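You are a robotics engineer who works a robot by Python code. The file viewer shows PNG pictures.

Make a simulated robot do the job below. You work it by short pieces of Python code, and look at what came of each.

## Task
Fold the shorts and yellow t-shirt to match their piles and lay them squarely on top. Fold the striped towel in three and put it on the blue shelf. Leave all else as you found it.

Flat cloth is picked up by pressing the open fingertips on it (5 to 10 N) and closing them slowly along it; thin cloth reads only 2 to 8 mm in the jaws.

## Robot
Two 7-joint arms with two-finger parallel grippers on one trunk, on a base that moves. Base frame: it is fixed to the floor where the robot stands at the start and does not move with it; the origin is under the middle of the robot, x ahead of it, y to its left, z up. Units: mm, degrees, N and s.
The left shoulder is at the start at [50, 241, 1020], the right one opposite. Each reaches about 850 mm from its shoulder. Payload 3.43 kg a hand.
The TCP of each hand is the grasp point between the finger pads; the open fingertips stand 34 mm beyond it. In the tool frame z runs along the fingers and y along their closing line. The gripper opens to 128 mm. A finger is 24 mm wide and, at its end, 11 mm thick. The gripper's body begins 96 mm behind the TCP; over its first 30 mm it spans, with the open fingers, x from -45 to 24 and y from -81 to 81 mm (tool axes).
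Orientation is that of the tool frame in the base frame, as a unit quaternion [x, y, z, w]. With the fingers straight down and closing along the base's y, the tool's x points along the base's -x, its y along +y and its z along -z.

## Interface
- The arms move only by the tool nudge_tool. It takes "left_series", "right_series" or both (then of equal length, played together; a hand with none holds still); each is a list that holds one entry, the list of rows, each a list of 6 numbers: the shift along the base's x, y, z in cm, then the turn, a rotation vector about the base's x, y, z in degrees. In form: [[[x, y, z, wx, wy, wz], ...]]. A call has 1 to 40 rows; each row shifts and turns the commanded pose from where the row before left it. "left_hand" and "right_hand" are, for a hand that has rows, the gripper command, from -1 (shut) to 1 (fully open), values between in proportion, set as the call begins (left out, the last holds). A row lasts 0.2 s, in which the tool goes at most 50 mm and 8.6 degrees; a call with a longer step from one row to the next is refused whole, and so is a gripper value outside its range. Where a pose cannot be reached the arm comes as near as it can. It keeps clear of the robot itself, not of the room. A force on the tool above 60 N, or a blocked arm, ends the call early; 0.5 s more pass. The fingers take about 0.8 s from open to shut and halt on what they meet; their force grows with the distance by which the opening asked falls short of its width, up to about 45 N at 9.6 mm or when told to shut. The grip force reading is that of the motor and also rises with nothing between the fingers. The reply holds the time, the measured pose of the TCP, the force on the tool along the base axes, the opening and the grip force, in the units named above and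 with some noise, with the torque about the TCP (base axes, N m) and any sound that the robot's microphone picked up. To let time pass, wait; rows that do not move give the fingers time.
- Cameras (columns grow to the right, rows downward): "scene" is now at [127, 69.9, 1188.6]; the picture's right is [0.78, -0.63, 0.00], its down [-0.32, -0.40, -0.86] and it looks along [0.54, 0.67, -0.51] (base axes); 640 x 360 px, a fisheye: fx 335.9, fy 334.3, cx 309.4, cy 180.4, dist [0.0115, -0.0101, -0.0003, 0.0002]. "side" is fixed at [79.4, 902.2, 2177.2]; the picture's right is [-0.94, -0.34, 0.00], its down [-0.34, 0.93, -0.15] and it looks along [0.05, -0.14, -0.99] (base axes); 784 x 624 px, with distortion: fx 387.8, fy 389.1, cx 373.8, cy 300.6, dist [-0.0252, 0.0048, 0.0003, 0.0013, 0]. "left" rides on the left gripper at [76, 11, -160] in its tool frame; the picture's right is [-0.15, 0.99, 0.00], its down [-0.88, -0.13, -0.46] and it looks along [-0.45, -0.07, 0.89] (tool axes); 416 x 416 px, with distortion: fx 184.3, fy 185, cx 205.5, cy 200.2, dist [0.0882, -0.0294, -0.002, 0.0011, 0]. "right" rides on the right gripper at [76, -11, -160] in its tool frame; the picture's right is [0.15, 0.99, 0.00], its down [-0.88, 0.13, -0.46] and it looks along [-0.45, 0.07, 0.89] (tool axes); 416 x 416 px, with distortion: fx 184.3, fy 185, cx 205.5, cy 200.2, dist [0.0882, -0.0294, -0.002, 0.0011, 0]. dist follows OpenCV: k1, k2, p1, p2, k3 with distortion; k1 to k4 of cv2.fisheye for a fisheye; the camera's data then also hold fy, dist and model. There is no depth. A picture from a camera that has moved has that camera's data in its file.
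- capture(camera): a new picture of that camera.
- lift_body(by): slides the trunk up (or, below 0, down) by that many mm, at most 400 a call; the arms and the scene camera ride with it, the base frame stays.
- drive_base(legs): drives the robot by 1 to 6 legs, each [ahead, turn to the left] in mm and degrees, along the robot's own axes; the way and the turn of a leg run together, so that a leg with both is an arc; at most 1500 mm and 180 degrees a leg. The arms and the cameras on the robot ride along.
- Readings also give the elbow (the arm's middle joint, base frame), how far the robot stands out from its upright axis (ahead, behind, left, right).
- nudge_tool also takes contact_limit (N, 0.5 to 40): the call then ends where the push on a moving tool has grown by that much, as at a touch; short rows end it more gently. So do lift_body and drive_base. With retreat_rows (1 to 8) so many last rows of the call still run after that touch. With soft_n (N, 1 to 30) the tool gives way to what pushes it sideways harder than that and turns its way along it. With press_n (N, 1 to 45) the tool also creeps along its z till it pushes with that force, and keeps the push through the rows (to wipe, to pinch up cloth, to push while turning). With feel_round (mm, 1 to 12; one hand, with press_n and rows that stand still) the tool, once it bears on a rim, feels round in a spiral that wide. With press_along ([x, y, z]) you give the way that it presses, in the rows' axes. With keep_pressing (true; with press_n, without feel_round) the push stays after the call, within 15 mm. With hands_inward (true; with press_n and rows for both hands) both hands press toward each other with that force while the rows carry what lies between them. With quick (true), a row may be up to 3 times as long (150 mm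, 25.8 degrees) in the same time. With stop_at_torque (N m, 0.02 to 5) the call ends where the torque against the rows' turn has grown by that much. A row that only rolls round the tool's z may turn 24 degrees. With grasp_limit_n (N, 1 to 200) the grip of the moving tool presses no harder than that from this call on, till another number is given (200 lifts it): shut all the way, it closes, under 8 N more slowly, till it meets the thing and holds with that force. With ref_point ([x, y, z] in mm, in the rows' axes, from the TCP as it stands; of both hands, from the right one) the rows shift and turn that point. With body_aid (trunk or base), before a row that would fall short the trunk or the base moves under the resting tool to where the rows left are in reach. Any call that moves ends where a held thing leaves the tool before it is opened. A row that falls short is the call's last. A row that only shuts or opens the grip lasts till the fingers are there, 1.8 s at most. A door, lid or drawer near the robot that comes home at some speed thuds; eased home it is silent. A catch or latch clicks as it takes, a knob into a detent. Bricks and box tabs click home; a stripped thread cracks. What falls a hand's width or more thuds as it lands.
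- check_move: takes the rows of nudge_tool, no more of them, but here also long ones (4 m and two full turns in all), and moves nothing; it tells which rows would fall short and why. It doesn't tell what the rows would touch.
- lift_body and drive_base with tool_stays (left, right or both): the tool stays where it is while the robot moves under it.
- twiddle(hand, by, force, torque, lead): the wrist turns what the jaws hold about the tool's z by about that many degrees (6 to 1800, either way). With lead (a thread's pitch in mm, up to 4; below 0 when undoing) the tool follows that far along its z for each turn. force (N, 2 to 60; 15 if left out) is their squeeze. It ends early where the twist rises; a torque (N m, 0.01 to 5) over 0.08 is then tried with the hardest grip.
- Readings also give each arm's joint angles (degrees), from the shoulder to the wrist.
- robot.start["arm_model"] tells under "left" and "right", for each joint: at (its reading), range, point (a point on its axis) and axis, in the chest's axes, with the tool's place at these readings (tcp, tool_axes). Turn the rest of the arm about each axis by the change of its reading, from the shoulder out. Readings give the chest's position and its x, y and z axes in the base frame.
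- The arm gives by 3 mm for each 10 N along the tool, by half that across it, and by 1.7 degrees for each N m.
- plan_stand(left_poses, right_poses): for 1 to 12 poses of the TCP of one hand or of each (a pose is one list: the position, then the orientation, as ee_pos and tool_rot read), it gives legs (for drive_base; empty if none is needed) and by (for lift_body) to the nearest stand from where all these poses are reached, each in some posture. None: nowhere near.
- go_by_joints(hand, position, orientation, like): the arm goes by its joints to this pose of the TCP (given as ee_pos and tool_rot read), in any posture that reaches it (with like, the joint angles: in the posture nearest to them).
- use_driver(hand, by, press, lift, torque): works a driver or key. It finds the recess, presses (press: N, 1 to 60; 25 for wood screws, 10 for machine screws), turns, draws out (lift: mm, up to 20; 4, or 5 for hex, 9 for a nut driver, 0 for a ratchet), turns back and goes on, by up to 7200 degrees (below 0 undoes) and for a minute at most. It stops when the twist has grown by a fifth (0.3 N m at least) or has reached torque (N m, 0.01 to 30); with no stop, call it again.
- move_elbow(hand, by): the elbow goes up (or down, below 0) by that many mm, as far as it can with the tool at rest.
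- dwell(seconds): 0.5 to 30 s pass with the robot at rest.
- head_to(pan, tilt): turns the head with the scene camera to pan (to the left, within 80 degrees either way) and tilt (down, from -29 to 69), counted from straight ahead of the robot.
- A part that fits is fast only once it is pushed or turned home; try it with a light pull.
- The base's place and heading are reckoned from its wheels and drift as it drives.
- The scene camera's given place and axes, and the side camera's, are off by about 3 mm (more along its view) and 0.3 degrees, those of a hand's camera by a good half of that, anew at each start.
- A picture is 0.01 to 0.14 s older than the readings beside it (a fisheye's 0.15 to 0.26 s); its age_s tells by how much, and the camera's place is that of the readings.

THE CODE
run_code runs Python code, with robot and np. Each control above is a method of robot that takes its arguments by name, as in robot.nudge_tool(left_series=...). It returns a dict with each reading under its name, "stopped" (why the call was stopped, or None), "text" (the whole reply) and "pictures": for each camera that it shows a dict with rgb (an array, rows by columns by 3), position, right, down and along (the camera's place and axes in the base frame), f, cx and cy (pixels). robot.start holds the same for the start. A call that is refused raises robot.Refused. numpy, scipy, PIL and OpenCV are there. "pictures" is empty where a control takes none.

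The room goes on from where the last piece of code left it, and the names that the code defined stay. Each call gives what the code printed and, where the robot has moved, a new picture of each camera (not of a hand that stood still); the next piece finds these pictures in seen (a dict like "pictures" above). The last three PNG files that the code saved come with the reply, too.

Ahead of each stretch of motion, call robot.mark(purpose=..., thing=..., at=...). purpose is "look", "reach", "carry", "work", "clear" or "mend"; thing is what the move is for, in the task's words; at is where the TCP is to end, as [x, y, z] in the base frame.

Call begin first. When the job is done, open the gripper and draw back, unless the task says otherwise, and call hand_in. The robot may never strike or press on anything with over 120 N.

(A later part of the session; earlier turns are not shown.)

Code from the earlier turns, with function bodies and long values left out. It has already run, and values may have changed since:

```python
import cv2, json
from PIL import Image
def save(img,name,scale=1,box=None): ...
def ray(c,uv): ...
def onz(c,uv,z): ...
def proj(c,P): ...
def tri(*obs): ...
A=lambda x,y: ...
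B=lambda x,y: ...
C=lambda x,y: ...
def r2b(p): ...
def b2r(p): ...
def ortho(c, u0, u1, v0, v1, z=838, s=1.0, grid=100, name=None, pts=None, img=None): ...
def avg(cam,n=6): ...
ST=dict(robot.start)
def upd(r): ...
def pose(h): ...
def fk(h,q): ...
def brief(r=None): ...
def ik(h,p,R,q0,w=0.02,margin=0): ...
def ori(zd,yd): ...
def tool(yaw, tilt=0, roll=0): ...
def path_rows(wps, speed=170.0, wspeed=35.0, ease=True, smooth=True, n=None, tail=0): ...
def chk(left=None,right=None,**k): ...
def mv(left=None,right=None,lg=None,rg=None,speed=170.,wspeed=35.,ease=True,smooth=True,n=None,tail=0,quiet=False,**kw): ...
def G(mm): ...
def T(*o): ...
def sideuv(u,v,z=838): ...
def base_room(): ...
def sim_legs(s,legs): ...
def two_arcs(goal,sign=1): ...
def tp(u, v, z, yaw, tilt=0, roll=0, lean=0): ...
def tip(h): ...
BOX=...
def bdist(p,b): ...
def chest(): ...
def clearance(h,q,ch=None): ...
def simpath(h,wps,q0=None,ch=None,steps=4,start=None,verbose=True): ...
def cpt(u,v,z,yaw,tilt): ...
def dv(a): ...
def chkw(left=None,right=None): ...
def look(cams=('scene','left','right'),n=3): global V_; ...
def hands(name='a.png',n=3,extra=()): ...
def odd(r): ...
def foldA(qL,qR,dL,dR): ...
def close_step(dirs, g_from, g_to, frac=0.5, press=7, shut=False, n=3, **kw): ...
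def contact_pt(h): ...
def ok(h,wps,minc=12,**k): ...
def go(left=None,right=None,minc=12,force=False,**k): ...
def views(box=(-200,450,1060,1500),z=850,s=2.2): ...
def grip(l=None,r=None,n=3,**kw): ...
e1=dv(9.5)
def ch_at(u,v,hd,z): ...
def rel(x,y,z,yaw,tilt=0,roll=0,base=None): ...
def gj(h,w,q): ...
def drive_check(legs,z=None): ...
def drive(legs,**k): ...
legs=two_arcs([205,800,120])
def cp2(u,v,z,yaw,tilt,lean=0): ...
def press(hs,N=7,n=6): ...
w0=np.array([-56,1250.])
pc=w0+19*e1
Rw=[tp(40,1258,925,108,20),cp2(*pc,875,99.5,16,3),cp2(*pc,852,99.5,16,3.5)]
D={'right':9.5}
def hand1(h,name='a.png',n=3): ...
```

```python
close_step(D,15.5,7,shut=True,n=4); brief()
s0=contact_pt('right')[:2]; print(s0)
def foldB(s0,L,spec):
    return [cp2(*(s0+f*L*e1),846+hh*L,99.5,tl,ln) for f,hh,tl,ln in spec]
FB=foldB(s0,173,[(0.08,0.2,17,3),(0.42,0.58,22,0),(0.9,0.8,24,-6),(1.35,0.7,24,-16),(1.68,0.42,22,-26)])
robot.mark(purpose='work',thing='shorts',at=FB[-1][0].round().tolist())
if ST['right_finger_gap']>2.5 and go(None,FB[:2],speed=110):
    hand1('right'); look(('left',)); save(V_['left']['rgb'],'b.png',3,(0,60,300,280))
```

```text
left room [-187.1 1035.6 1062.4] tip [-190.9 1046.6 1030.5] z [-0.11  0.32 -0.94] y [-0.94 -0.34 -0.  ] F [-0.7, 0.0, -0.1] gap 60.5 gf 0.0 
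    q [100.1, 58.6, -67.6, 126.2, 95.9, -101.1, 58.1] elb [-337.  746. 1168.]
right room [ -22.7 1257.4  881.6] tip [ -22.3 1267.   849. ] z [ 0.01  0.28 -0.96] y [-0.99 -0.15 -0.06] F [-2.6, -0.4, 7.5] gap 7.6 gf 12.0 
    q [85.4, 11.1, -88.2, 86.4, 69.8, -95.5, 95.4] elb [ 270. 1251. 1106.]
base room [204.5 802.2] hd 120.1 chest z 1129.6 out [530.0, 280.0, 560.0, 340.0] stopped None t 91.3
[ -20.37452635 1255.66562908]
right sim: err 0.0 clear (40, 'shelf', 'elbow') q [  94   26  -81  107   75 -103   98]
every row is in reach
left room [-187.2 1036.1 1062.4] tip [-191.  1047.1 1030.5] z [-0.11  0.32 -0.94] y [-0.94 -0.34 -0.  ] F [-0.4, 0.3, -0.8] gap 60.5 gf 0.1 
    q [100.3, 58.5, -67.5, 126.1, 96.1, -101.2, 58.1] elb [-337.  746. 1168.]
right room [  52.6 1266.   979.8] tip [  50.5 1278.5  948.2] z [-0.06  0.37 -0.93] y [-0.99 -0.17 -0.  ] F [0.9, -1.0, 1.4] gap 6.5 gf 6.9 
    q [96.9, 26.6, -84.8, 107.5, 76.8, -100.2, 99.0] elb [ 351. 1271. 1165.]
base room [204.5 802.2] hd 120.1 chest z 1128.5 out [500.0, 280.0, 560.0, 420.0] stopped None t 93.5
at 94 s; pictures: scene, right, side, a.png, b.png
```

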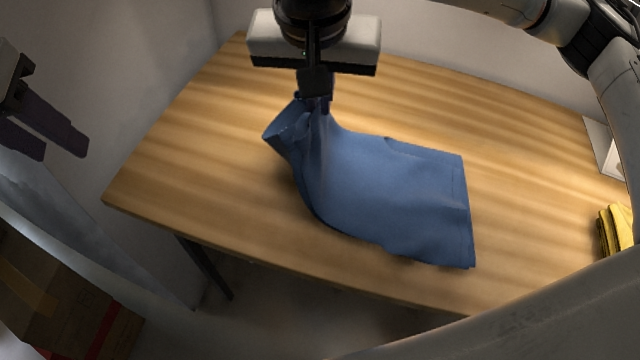

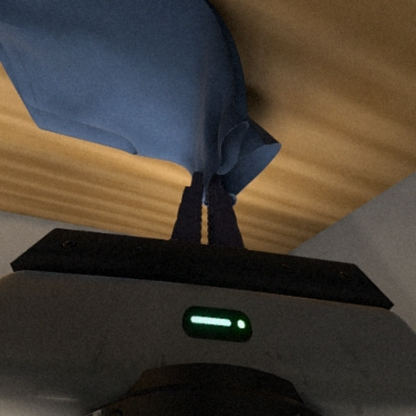

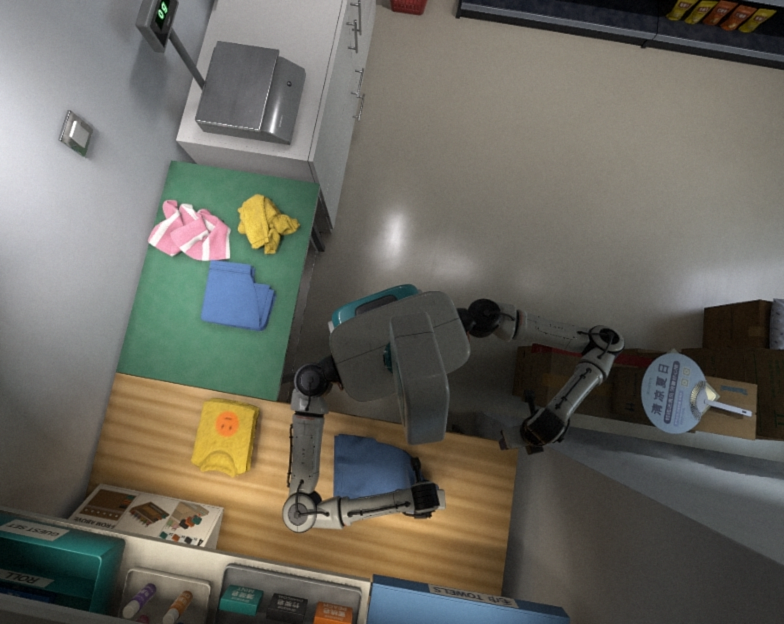

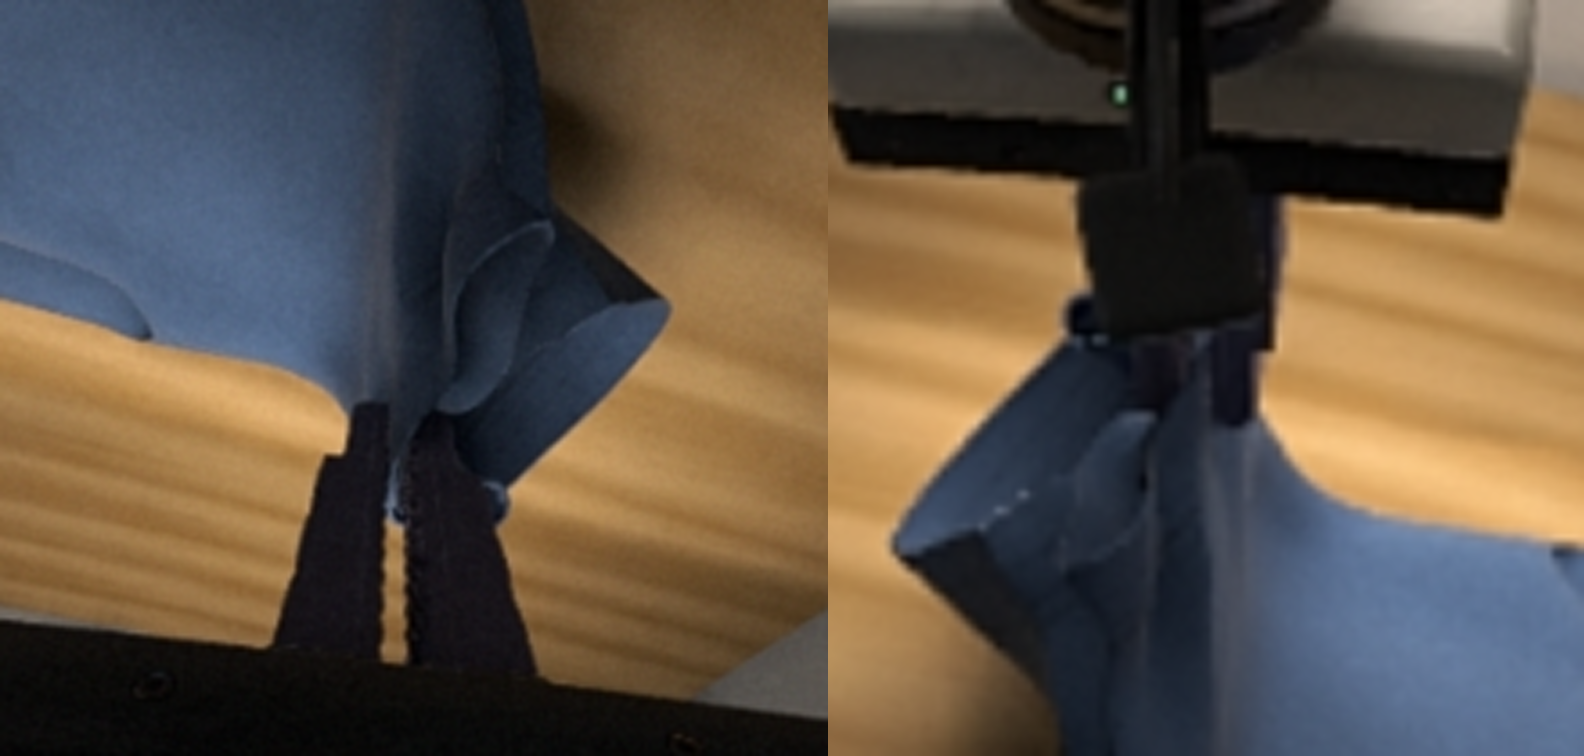

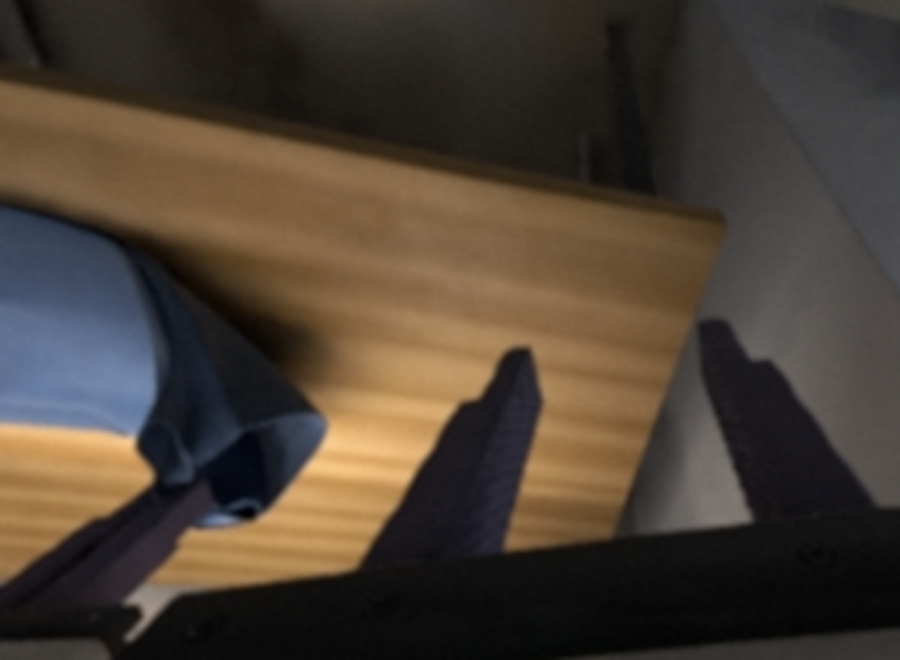

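```python
if go(None,FB[2:],speed=110,rg=-1):
    hand1('right'); look(('left','scene','side')); ortho(V_['scene'],-50,450,1060,1450,z=850,s=2.6,grid=50,name='b.png'); ortho(V_['side'],-50,450,1060,1450,z=850,s=2.6,grid=50,name='c.png')
```

```text
right sim: err 0.0 clear (33, 'shelf', 'elbow') q [ 87  96 -83 133  90 -60  53]
every row is in reach
left room [-187.1 1036.  1062.4] tip [-191.  1047.  1030.5] z [-0.11  0.32 -0.94] y [-0.94 -0.34 -0.  ] F [-0.4, 0.1, 0.0] gap 60.5 gf 0.0 
    q [100.2, 58.6, -67.5, 126.1, 96.0, -101.1, 58.1] elb [-337.  746. 1168.]
right room [ 280.5 1306.1  951.3] tip [ 264.  1315.   922.9] z [-0.49  0.26 -0.83] y [-0.86 -0.31  0.4 ] F [1.3, -0.9, 1.4] gap 6.5 gf 6.0 
    q [82.6, 96.1, -78.8, 133.0, 89.6, -58.9, 53.3] elb [ 663. 1109. 1135.]
base room [204.5 802.2] hd 120.1 chest z 1129.2 out [430.0, 280.0, 560.0, 610.0] stopped None t 96.7
at 97 s; pictures: scene, right, side, a.png, b.png, c.png
```

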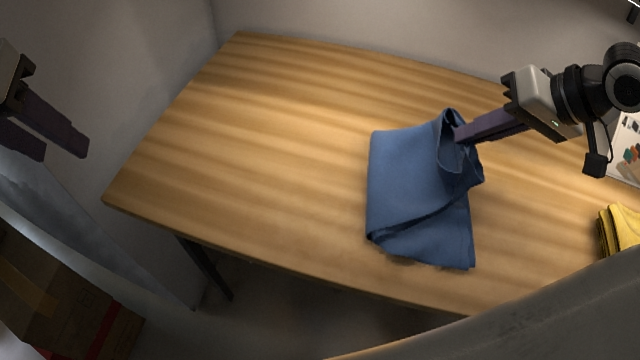

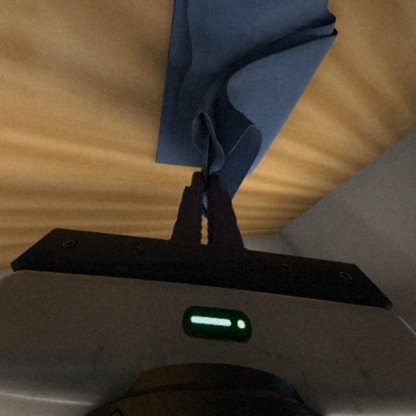

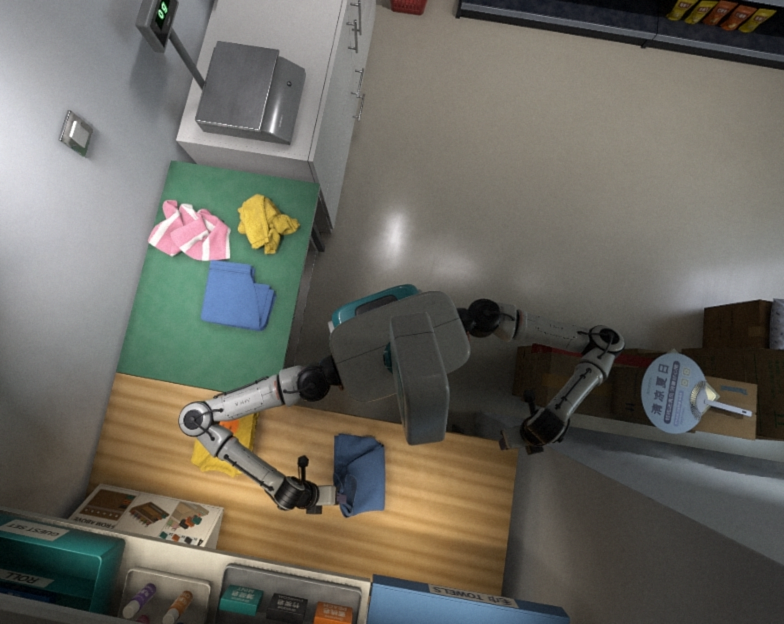

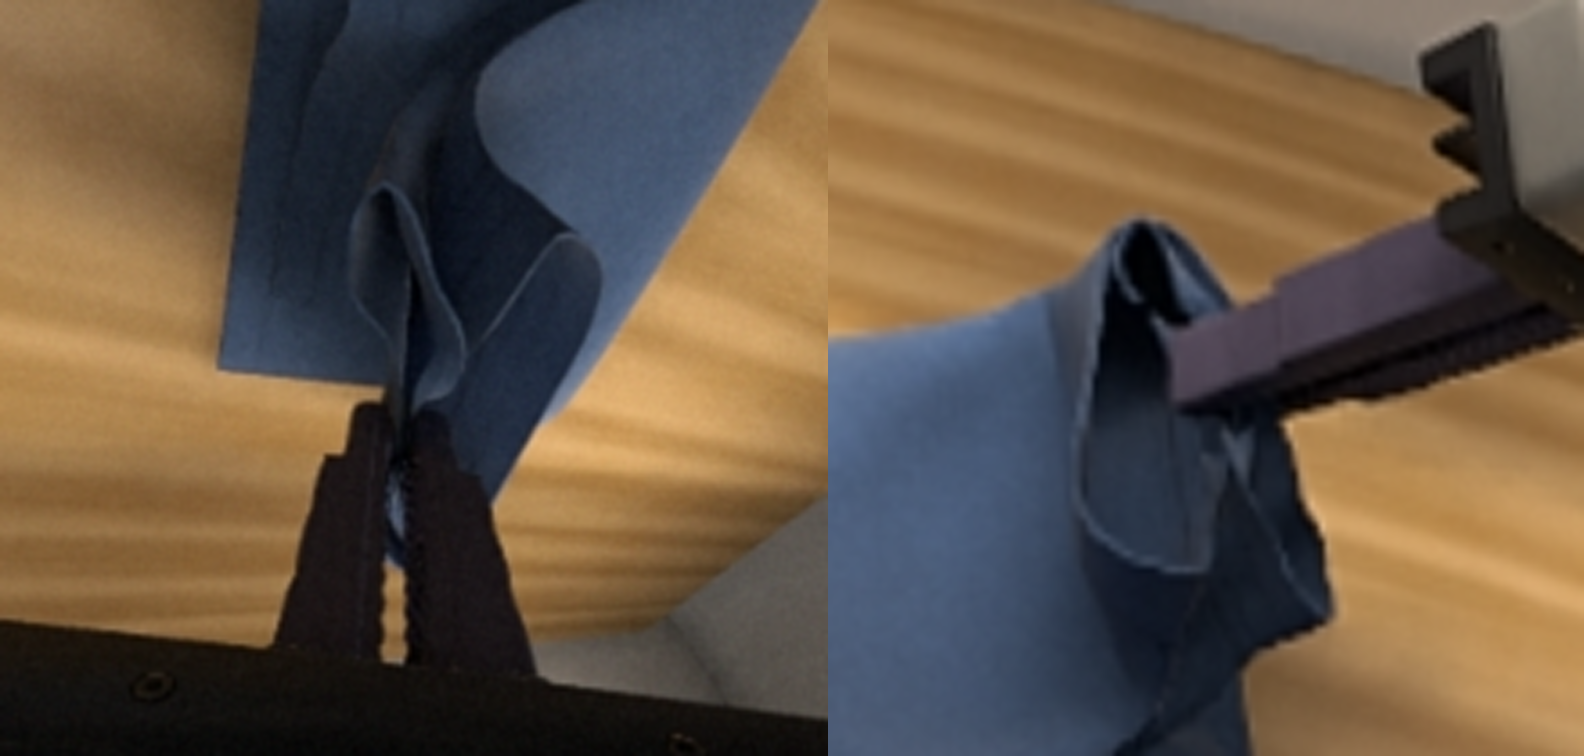

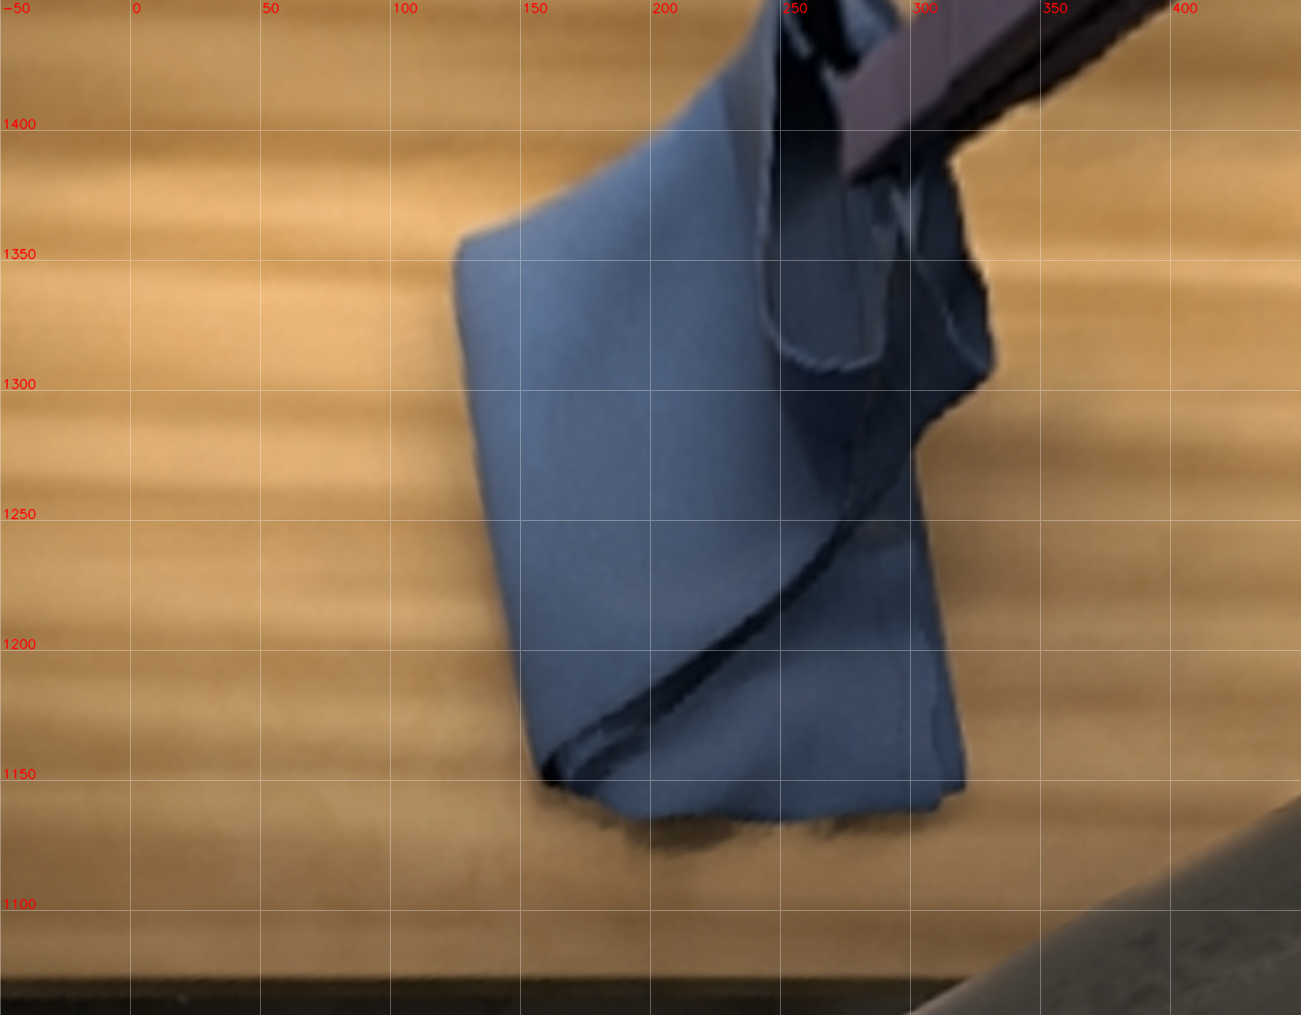

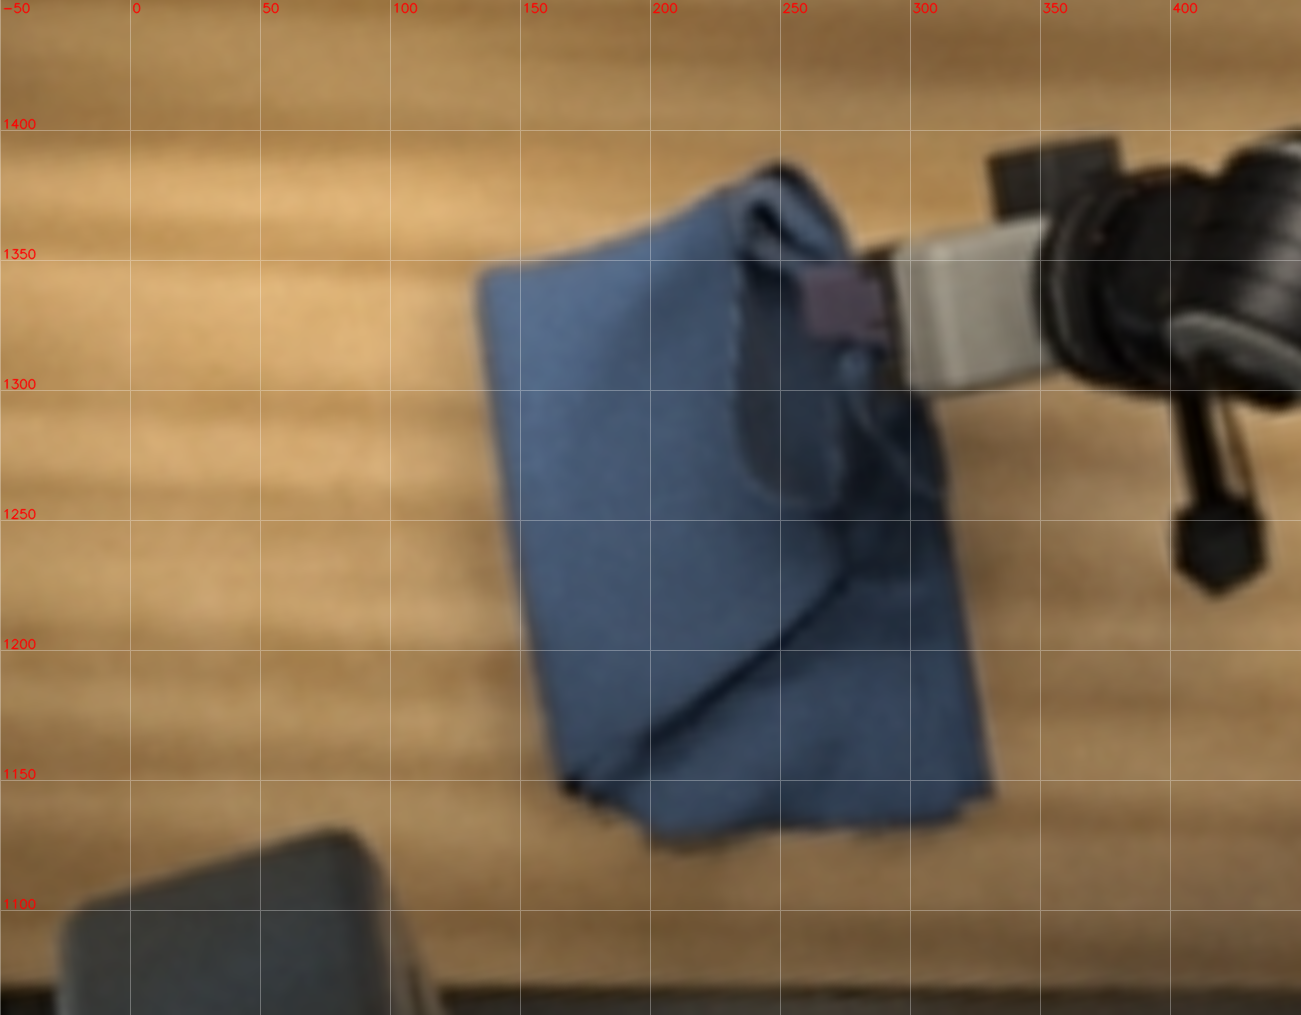

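```python
Rw=[tp(298,1319,905,99.5,20,0,-36),tp(326,1322,872,99.5,16,0,-48)]
if go(None,Rw,speed=90):
    hand1('right'); look(('left','scene','side')); ortho(V_['scene'],-50,450,1060,1450,z=850,s=2.6,grid=50,name='b.png'); ortho(V_['side'],-50,450,1060,1450,z=850,s=2.6,grid=50,name='c.png')
```

```text
right sim: err 0.0 clear (48, 'bench', 'body') q [  87  106 -103  111  135  -50   -6]
every row is in reach
left room [-187.2 1035.9 1062.3] tip [-191.1 1046.9 1030.4] z [-0.11  0.32 -0.94] y [-0.94 -0.34 -0.  ] F [-0.6, -0.1, -0.2] gap 60.5 gf 0.0 
    q [100.2, 58.6, -67.5, 126.1, 96.0, -101.1, 58.1] elb [-337.  746. 1168.]
right room [ 351.8 1320.1  893.9] tip [ 325.9 1322.1  872.1] z [-0.76  0.06 -0.64] y [-0.62 -0.31  0.72] F [0.9, -3.2, 0.7] gap 6.1 gf 5.8 
    q [82.8, 105.4, -100.3, 110.6, 136.8, -48.9, -7.7] elb [ 683. 1062. 1134.]
base room [204.5 802.2] hd 120.1 chest z 1129.2 out [430.0, 280.0, 560.0, 610.0] stopped None t 99.0
at 100 s; pictures: scene, right, side, a.png, b.png, c.png
```

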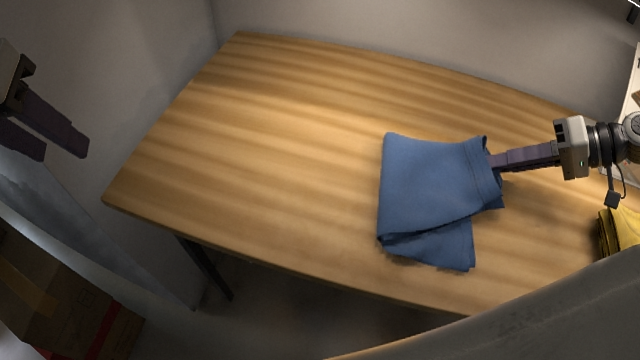

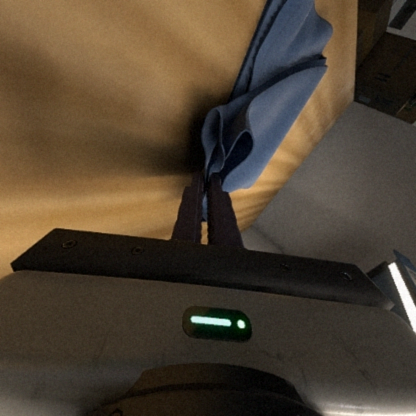

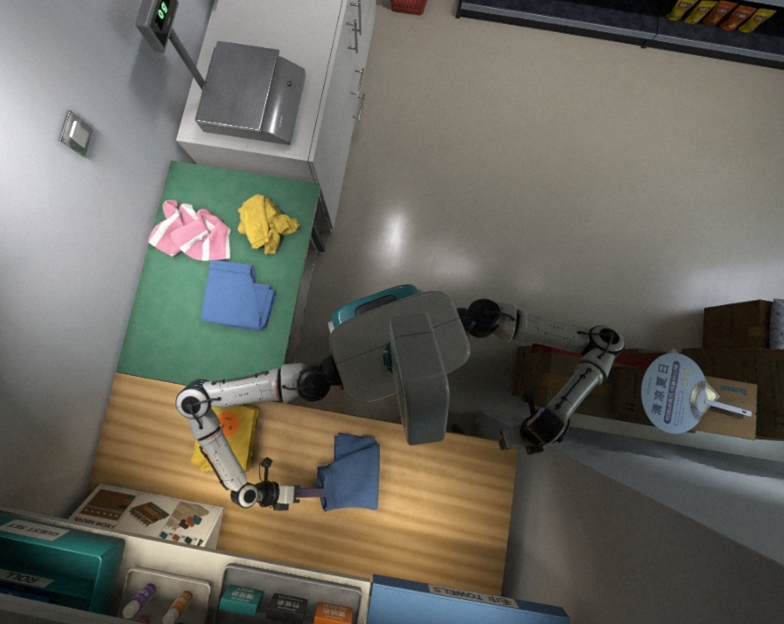

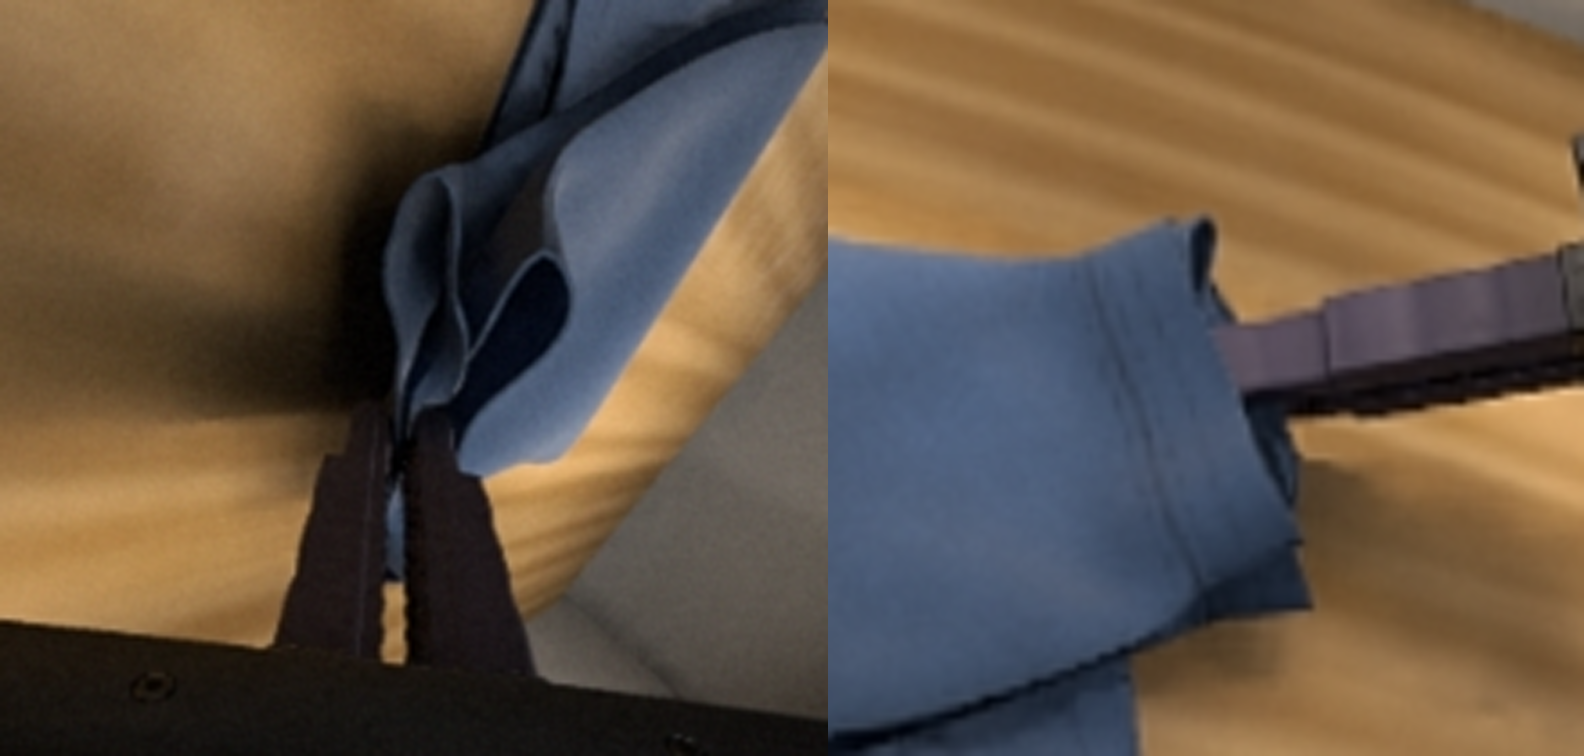

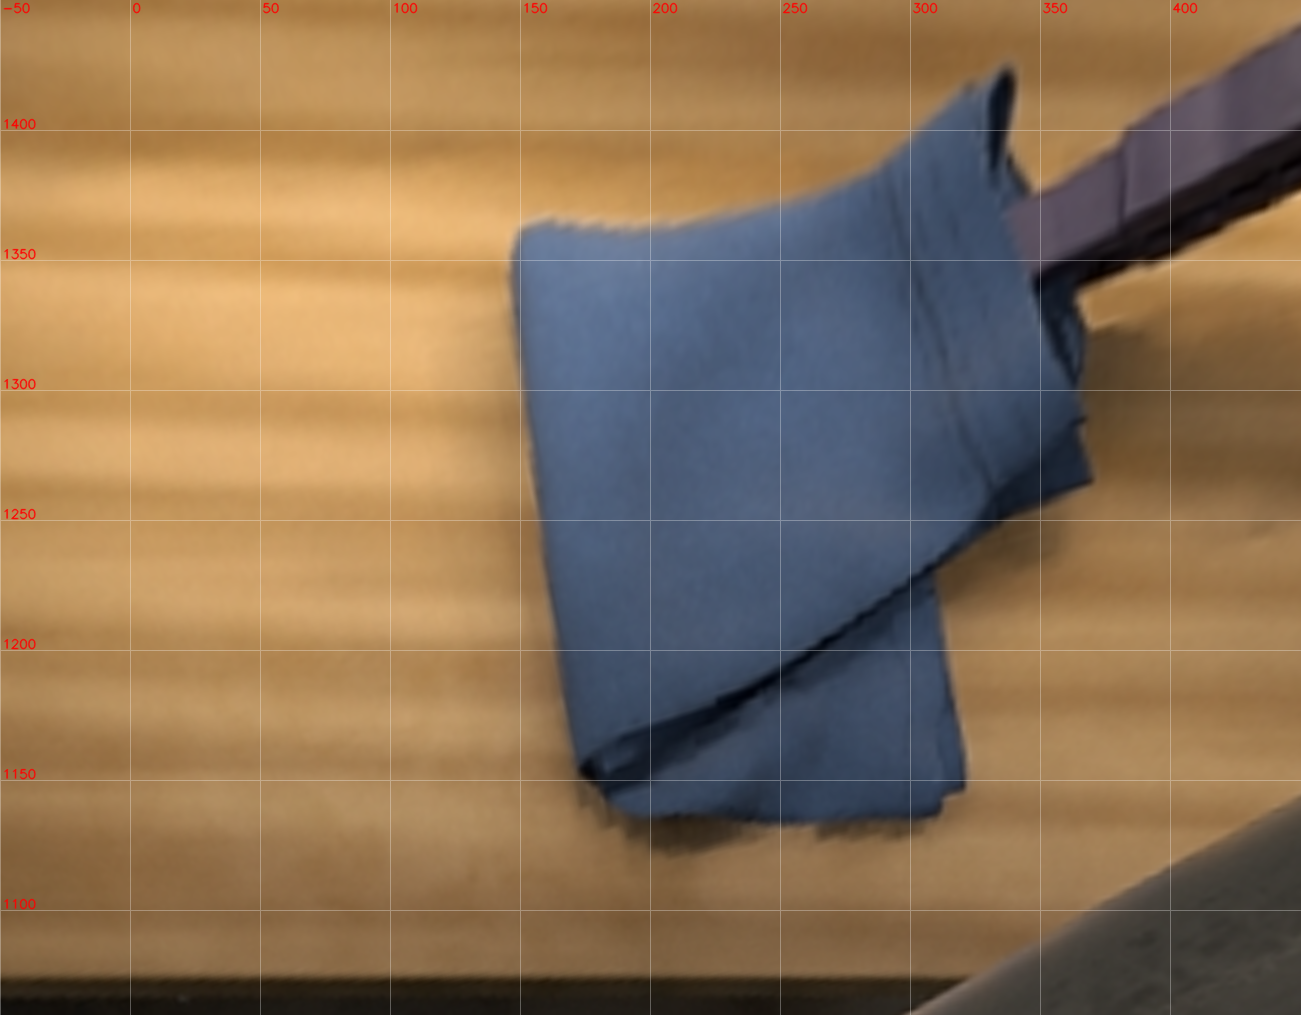

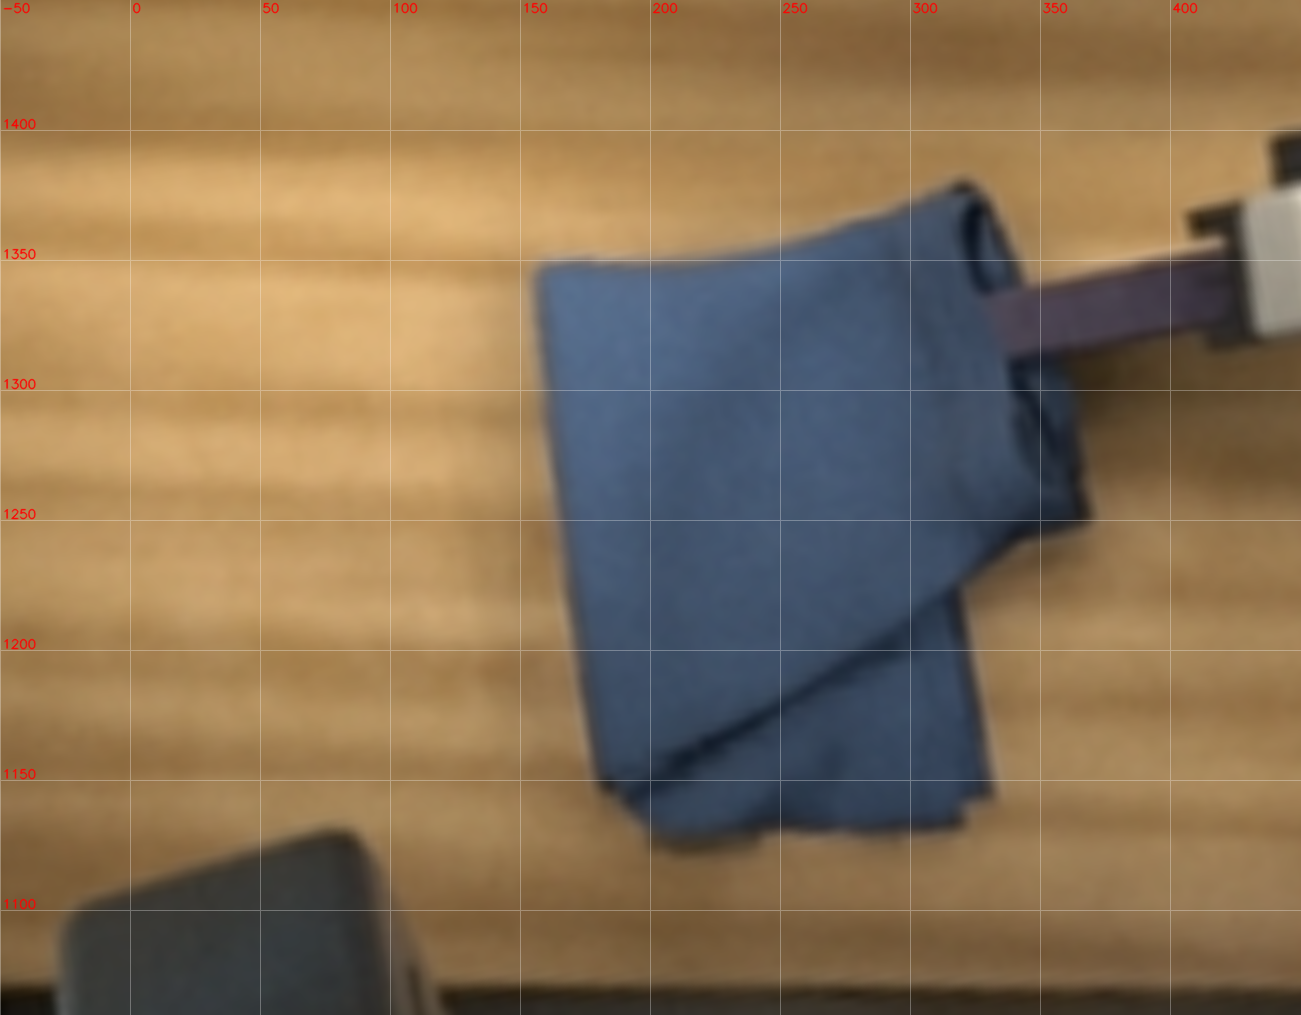

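```python
robot.mark(purpose='clear',thing='shorts',at=tp(380,1320,930,99.5,16,0,-30)[0].round().tolist())
if go(None,[tp(328,1322,868,99.5,16,0,-48)],speed=60,quiet=True):
    grip(None,20,n=2)
    go(None,[tp(375,1330,872,99.5,16,0,-46),tp(385,1320,935,105,18,0,-28)],speed=110)
    look(('right','left','scene','side'))
    ims=[ortho(V_[c],80,440,1080,1420,z=855,s=2.1,grid=50) for c in ('scene','side')]
    Image.fromarray(np.hstack(ims)).save('a.png'); save(V_['scene']['rgb'],'b.png',6,(350,100,540,290)); save(V_['right']['rgb'],'c.png',4,(100,0,416,260))
```

```text
right sim: err 0.0 clear (44, 'bench', 'body') q [  83  105 -101  110  137  -49   -9]
every row is in reach
right sim: err 0.0 clear (28, 'shelf', 'wrist') q [ 82 112 -78 118 116 -67  14]
every row is in reach
left room [-187.1 1036.1 1062.3] tip [-190.9 1047.1 1030.4] z [-0.11  0.32 -0.94] y [-0.94 -0.34 -0.  ] F [-0.5, 0.1, -0.5] gap 60.5 gf 0.1 
    q [100.1, 58.6, -67.6, 126.2, 95.9, -101.1, 58.1] elb [-337.  746. 1168.]
right room [ 402.9 1315.   963.9] tip [ 385.2 1319.8  935.3] z [-0.52  0.14 -0.84] y [-0.82 -0.37  0.44] F [-0.3, -3.0, 1.3] gap 20.2 gf 0.2 
    q [82.1, 111.5, -78.0, 118.3, 115.6, -67.2, 14.0] elb [ 692. 1031. 1147.]
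base room [204.5 802.3] hd 120.1 chest z 1129.5 out [430.0, 280.0, 560.0, 590.0] stopped None t 108.7
at 109 s; pictures: scene, right, side, a.png, b.png, c.png
```

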